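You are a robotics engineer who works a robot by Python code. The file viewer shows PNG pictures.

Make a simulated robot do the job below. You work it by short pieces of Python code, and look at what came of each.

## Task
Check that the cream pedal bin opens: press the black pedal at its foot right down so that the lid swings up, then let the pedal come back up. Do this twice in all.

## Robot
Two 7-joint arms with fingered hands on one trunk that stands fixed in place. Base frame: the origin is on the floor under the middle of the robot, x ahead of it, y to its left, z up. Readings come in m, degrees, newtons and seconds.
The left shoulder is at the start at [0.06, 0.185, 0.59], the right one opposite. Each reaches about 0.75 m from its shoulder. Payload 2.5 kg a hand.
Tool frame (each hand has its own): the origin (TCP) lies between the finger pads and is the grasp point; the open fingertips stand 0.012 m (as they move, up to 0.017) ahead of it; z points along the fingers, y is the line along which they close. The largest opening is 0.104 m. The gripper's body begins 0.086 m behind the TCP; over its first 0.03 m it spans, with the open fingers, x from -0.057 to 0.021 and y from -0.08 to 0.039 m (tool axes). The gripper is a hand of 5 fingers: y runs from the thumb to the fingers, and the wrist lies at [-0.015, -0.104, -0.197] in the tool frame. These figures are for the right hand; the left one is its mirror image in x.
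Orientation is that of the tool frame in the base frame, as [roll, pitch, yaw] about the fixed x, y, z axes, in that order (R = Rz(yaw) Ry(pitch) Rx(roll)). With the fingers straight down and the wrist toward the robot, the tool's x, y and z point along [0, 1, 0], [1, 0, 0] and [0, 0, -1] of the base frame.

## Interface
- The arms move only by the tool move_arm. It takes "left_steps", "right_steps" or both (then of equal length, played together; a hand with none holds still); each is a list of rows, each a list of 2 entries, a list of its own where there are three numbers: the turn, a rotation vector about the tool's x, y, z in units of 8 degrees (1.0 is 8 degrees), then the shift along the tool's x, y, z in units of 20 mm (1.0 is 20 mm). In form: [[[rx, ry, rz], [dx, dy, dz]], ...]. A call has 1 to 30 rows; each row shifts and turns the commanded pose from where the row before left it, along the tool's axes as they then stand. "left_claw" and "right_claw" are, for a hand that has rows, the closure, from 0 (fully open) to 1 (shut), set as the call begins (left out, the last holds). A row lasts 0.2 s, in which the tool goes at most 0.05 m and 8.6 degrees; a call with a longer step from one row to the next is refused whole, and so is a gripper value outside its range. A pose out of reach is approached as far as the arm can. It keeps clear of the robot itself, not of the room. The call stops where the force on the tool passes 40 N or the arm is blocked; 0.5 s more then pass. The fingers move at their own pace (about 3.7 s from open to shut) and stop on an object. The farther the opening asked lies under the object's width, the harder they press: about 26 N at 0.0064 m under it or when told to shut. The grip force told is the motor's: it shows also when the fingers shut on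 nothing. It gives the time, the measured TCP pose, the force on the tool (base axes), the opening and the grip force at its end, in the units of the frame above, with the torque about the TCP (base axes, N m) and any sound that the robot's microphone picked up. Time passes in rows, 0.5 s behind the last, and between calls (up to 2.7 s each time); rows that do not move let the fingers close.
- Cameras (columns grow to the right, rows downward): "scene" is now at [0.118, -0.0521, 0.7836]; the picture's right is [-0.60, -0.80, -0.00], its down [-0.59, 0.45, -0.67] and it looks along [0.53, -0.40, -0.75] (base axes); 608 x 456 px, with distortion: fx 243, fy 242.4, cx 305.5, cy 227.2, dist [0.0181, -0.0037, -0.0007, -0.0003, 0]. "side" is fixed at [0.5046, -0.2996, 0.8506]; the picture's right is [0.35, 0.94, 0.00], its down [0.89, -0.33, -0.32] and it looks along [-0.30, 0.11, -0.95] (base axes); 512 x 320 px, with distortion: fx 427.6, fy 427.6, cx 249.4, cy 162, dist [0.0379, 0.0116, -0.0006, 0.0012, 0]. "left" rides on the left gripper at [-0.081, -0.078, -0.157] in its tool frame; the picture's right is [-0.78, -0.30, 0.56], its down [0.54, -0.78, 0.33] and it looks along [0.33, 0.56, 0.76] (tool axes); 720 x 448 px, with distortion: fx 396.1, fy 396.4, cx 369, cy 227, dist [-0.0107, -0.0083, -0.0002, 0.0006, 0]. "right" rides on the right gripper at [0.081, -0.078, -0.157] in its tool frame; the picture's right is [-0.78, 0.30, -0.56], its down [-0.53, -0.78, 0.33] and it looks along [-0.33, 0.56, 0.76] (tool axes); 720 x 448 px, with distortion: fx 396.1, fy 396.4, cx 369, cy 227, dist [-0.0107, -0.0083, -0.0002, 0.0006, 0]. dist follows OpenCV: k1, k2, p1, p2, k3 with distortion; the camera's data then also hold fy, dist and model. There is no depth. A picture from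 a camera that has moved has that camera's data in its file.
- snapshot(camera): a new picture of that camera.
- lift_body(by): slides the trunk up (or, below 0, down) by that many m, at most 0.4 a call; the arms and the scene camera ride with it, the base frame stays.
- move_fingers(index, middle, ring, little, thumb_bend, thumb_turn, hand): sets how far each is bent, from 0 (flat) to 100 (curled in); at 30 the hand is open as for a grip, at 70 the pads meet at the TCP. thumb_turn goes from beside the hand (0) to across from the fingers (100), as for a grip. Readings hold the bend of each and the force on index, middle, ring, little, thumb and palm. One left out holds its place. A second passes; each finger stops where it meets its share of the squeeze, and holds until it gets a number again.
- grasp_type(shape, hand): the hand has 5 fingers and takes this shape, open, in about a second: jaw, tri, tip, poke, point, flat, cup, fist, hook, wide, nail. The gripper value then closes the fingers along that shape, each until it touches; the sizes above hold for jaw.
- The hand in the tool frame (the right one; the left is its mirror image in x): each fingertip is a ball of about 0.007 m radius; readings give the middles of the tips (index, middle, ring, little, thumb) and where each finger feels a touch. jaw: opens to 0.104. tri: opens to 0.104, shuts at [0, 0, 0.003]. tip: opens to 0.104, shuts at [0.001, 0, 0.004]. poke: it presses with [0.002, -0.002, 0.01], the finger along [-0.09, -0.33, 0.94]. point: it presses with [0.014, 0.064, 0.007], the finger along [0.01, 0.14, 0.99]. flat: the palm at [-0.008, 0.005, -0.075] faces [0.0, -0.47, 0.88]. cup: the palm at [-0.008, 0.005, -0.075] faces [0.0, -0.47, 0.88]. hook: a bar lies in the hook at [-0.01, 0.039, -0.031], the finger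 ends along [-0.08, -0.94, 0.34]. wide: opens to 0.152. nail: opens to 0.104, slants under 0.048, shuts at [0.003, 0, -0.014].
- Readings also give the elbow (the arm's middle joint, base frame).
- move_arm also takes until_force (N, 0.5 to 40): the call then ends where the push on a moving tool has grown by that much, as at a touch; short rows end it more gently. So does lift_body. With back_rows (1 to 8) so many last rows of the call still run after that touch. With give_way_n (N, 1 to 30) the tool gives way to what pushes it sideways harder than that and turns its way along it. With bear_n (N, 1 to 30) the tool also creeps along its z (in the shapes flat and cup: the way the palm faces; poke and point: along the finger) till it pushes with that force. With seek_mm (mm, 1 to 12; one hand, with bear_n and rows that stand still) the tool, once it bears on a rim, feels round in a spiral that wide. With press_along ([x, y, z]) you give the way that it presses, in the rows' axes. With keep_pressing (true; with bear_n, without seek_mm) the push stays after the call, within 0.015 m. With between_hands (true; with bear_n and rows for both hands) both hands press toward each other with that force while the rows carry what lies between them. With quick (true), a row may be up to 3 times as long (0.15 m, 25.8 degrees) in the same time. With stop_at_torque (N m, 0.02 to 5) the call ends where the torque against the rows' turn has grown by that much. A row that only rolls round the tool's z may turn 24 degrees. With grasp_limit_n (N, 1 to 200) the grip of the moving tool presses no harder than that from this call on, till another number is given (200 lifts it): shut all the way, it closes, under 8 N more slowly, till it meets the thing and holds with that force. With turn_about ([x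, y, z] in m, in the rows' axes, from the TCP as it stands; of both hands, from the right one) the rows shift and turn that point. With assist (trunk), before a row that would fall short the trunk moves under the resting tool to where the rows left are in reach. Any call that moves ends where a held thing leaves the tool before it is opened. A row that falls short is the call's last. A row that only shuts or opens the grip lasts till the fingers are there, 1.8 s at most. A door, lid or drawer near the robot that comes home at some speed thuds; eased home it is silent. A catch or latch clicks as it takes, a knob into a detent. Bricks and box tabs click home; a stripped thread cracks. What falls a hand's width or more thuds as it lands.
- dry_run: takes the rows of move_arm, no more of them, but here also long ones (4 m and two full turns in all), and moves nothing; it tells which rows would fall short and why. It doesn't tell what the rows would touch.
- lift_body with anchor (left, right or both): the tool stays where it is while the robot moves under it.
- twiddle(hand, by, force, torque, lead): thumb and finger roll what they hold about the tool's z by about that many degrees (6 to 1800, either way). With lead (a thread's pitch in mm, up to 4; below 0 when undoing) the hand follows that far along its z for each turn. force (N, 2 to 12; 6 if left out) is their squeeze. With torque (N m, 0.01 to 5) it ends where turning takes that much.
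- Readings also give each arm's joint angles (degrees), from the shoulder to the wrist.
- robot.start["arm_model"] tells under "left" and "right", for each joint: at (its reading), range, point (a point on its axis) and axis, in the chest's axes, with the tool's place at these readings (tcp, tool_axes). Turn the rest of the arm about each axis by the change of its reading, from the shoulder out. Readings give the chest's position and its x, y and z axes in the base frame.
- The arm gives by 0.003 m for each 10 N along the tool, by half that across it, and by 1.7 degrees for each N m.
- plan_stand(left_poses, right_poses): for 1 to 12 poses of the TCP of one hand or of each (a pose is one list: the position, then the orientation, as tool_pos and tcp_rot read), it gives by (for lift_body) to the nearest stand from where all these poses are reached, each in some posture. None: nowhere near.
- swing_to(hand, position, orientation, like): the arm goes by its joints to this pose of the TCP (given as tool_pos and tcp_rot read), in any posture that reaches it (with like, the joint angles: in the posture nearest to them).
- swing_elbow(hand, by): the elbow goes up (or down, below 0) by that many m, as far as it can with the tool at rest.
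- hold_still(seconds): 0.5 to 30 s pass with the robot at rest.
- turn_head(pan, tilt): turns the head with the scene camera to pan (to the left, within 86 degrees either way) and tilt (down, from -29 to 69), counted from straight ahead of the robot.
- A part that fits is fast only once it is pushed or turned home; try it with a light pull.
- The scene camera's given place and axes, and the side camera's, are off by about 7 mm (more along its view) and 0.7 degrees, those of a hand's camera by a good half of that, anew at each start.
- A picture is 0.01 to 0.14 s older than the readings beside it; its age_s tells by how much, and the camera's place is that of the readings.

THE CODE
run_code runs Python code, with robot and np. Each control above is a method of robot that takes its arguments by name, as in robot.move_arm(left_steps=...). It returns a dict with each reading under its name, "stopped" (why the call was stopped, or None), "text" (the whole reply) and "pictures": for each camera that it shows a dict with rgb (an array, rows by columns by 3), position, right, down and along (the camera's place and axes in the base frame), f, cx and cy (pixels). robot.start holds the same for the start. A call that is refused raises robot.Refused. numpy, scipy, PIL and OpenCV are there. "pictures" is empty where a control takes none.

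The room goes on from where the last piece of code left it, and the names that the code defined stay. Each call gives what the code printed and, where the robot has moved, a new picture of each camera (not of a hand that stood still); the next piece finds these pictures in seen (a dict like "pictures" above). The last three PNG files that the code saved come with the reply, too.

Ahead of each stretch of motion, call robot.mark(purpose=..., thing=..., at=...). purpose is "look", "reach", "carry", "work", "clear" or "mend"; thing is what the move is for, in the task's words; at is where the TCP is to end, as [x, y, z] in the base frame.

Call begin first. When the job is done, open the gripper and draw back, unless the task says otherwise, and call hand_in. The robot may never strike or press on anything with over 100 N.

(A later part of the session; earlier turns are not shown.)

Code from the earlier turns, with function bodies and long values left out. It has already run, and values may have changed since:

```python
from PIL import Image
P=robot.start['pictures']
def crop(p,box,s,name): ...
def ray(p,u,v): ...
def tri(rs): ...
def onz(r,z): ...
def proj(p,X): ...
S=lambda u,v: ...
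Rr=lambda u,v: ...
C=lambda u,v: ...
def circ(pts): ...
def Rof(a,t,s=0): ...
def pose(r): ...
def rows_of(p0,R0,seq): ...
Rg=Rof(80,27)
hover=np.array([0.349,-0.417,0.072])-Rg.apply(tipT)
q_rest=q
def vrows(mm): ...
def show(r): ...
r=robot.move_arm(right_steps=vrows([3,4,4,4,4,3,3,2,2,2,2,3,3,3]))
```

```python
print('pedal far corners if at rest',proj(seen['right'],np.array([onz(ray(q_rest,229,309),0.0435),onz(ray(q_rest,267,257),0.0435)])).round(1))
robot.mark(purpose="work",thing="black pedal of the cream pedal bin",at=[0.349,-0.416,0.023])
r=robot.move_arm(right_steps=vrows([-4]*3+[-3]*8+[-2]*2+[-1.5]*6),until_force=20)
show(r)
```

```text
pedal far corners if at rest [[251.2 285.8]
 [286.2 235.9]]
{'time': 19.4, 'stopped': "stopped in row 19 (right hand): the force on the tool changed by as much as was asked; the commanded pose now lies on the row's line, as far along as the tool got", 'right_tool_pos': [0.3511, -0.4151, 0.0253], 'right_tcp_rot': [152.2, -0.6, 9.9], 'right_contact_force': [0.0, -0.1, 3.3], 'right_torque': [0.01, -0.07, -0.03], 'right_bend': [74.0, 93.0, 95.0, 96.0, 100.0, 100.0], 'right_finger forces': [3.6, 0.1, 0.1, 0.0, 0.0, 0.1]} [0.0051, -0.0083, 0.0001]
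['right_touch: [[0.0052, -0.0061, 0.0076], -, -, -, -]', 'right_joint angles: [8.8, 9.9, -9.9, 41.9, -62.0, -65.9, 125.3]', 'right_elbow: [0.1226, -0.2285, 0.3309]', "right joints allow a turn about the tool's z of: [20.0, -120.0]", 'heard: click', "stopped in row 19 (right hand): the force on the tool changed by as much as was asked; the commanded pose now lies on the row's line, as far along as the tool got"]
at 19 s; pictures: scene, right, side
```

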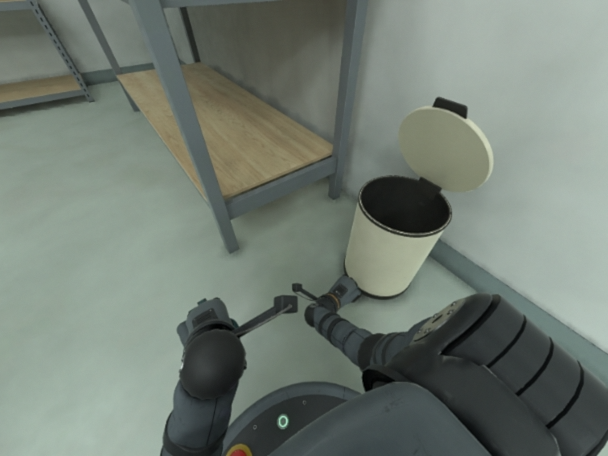

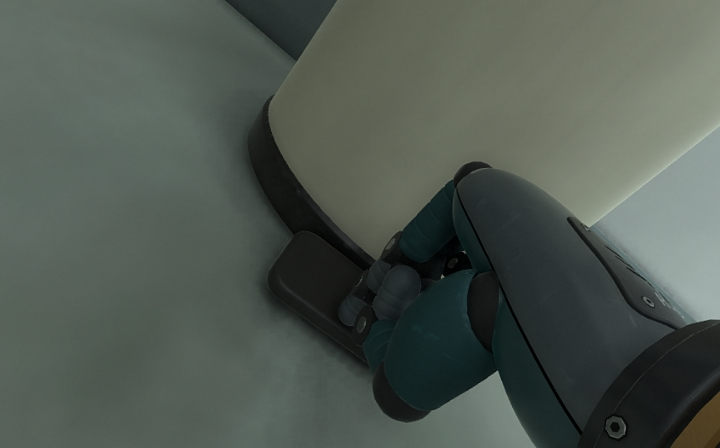

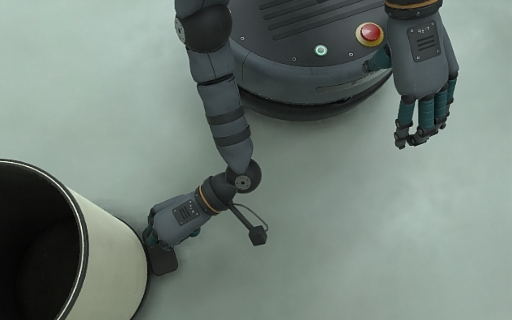

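```python
up=vrows([3,3,3,3,3,2,2,2,1.5,1.5,1,1,1,1,1,1,1,1.5,2.5,4])
N=8; D=np.array([-0.02,0.085,0.11]); cpt=np.array([0,0.015,0.06])
pts=[np.zeros(3)]
for i in range(1,N+1):
    u=i/N; s=u*u*(3-2*u); pts.append(2*s*(1-s)*cpt+s*s*D)
back=[[[0,0,0],(Rg.inv().apply(b-a)/0.02).tolist()] for a,b in zip(pts,pts[1:])]
d=robot.dry_run(right_steps=up+back); print(d['text'])
robot.mark(purpose="work",thing="black pedal of the cream pedal bin",at=[0.349,-0.416,0.064])
r=robot.move_arm(right_steps=up); show(r)
if r['stopped'] is None and 'every row is in reach' in d['text']:
    robot.mark(purpose="clear",thing="black pedal of the cream pedal bin",at=(np.array(r['right_tool_pos'])+D).round(3).tolist())
    r=robot.move_arm(right_steps=back); show(r)
```

```text
every row is in reach
right fingertips at the last pose, as now bent (base frame): [[0.332, -0.322, 0.169], [0.315, -0.306, 0.212], [0.299, -0.302, 0.217], [0.286, -0.3, 0.223], [0.331, -0.306, 0.207]]
{'time': 23.8, 'stopped': None, 'right_tool_pos': [0.347, -0.4167, 0.0631], 'right_tcp_rot': [152.1, -0.5, 9.9], 'right_contact_force': [-0.4, 0.0, 0.8], 'right_torque': [-0.01, -0.01, 0.02], 'right_bend': [71.0, 93.0, 95.0, 96.0, 100.0, 100.0], 'right_finger forces': [0.1, 0.0, 0.1, 0.0, 0.0, 0.1]} [0.0032, -0.0003, 0.003]
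['right_finger forces: [0.1, 0.0, 0.1, 0.0, 0.0, 0.1]', 'right_fingertips: [[0.0032, -0.0003, 0.003], [-0.01, -0.0039, -0.0467], [-0.0245, -0.0079, -0.0553], [-0.0376, -0.0079, -0.062], [0.0061, -0.0026, -0.0413]]', 'right_joint angles: [1.2, 12.4, -8.9, 61.7, -56.7, -71.9, 113.9]', 'right_elbow: [0.0878, -0.2376, 0.3256]', "right joints allow a turn about the tool's z of: [80.0, -120.0]", 'heard: thud']
{'time': 25.8, 'stopped': None, 'right_tool_pos': [0.3323, -0.3301, 0.173], 'right_tcp_rot': [152.2, -0.5, 9.9], 'right_contact_force': [0.1, 0.0, 0.0], 'right_torque': [0.0, -0.02, 0.01], 'right_bend': [71.0, 93.0, 95.0, 96.0, 100.0, 100.0], 'right_finger forces': [0.1, 0.0, 0.0, 0.1, 0.1, 0.0]} [0.0032, -0.0003, 0.003]
['right_bend: [71.0, 93.0, 95.0, 96.0, 100.0, 100.0]', 'right_finger forces: [0.1, 0.0, 0.0, 0.1, 0.1, 0.0]', 'right_fingertips: [[0.0032, -0.0003, 0.003], [-0.01, -0.0039, -0.0467], [-0.0245, -0.0079, -0.0553], [-0.0376, -0.0079, -0.062], [0.0061, -0.0026, -0.0413]]', 'right_joint angles: [-8.5, 9.7, -16.2, 99.9, -57.8, -96.2, 94.7]', 'right_elbow: [0.0402, -0.2256, 0.3212]', "right joints allow a turn about the tool's z of: [100.0, -350.0]"]
at 26 s; pictures: scene, right, side
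```

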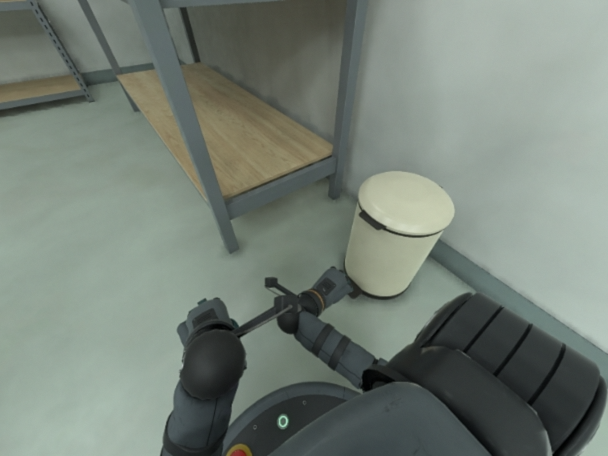

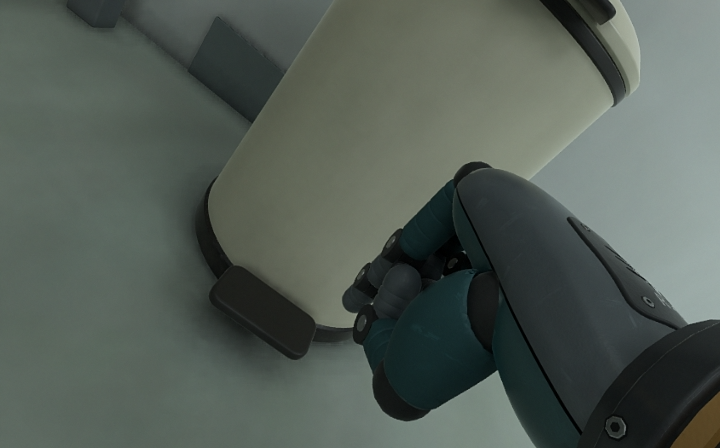

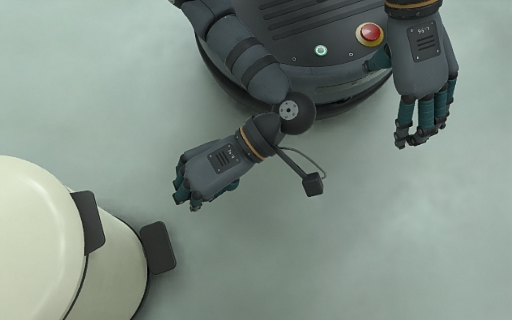

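```python
robot.mark(purpose="clear",thing="black pedal of the cream pedal bin",at=list(r['right_tool_pos']))
r=robot.grasp_type(shape="jaw",hand="right"); print(r['right_width'],r['right_bend'],r['right_contact_force'])
s=robot.snapshot(camera="side")['pictures']['side']
a=np.asarray(P['side']['rgb'])[150:320,0:200]; b=np.asarray(s['rgb'])[150:320,0:200]
df=np.clip(np.abs(a.astype(int)-b.astype(int))*3,0,255)
Image.fromarray(np.hstack([a,b,df]).astype('uint8')).resize((1500,425),Image.BICUBIC).save('a.png')
```

```text
0.0942 [32.0, 36.0, 34.0, 40.0, 34.0, 98.0] [-0.2, 0.6, 0.8]
at 27 s; pictures: scene, right, side, a.png
```

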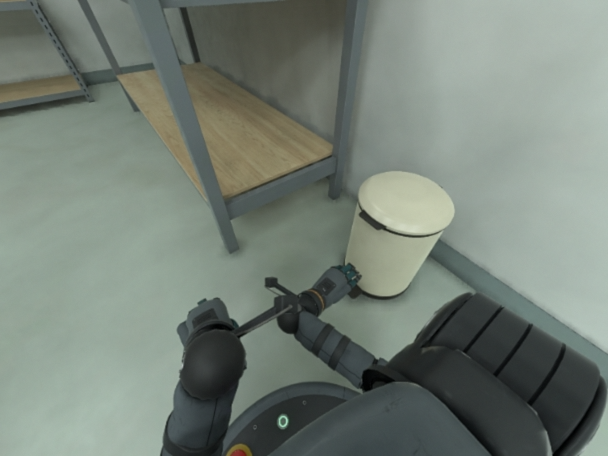

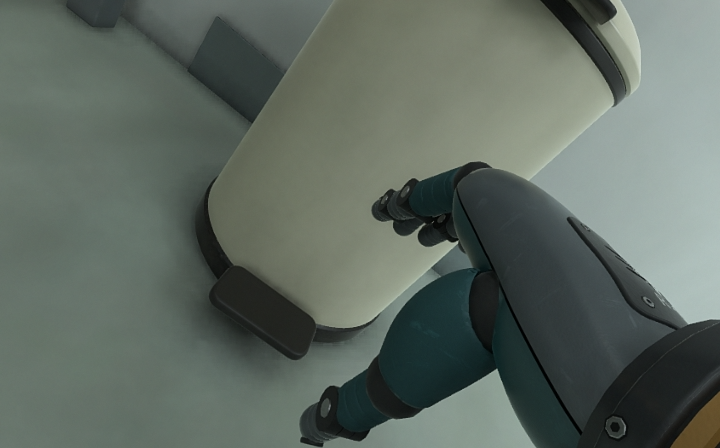

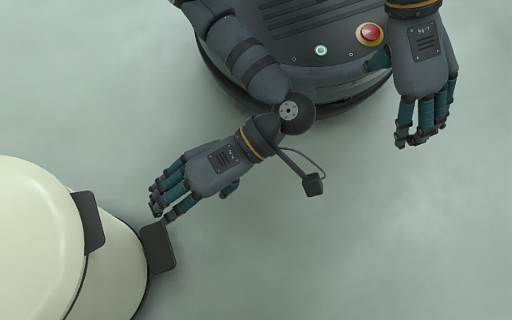

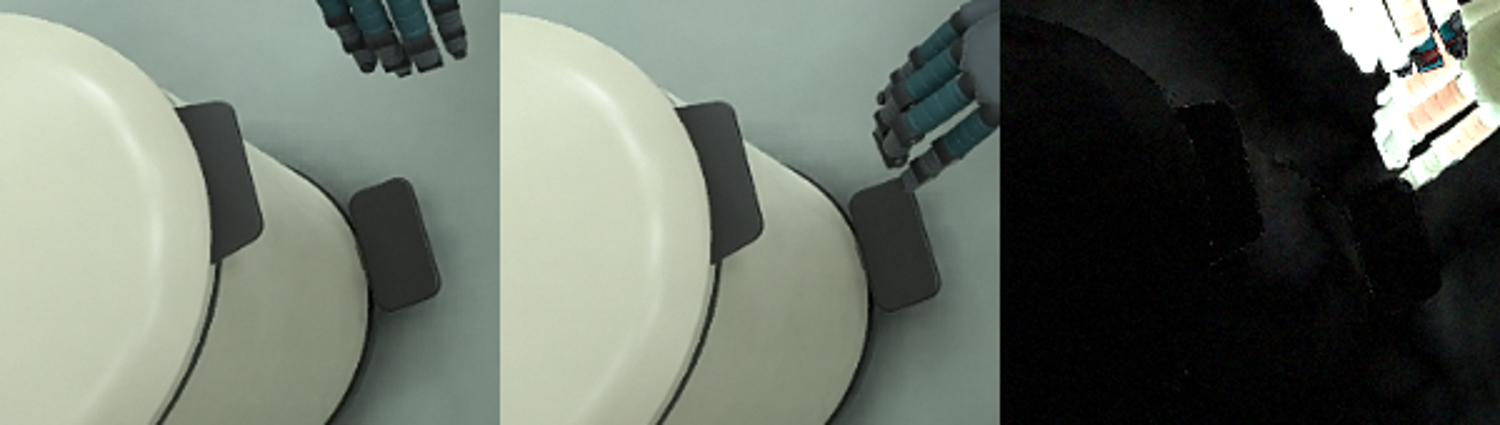

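Request:
hand_in()

```text
Handed in.
```

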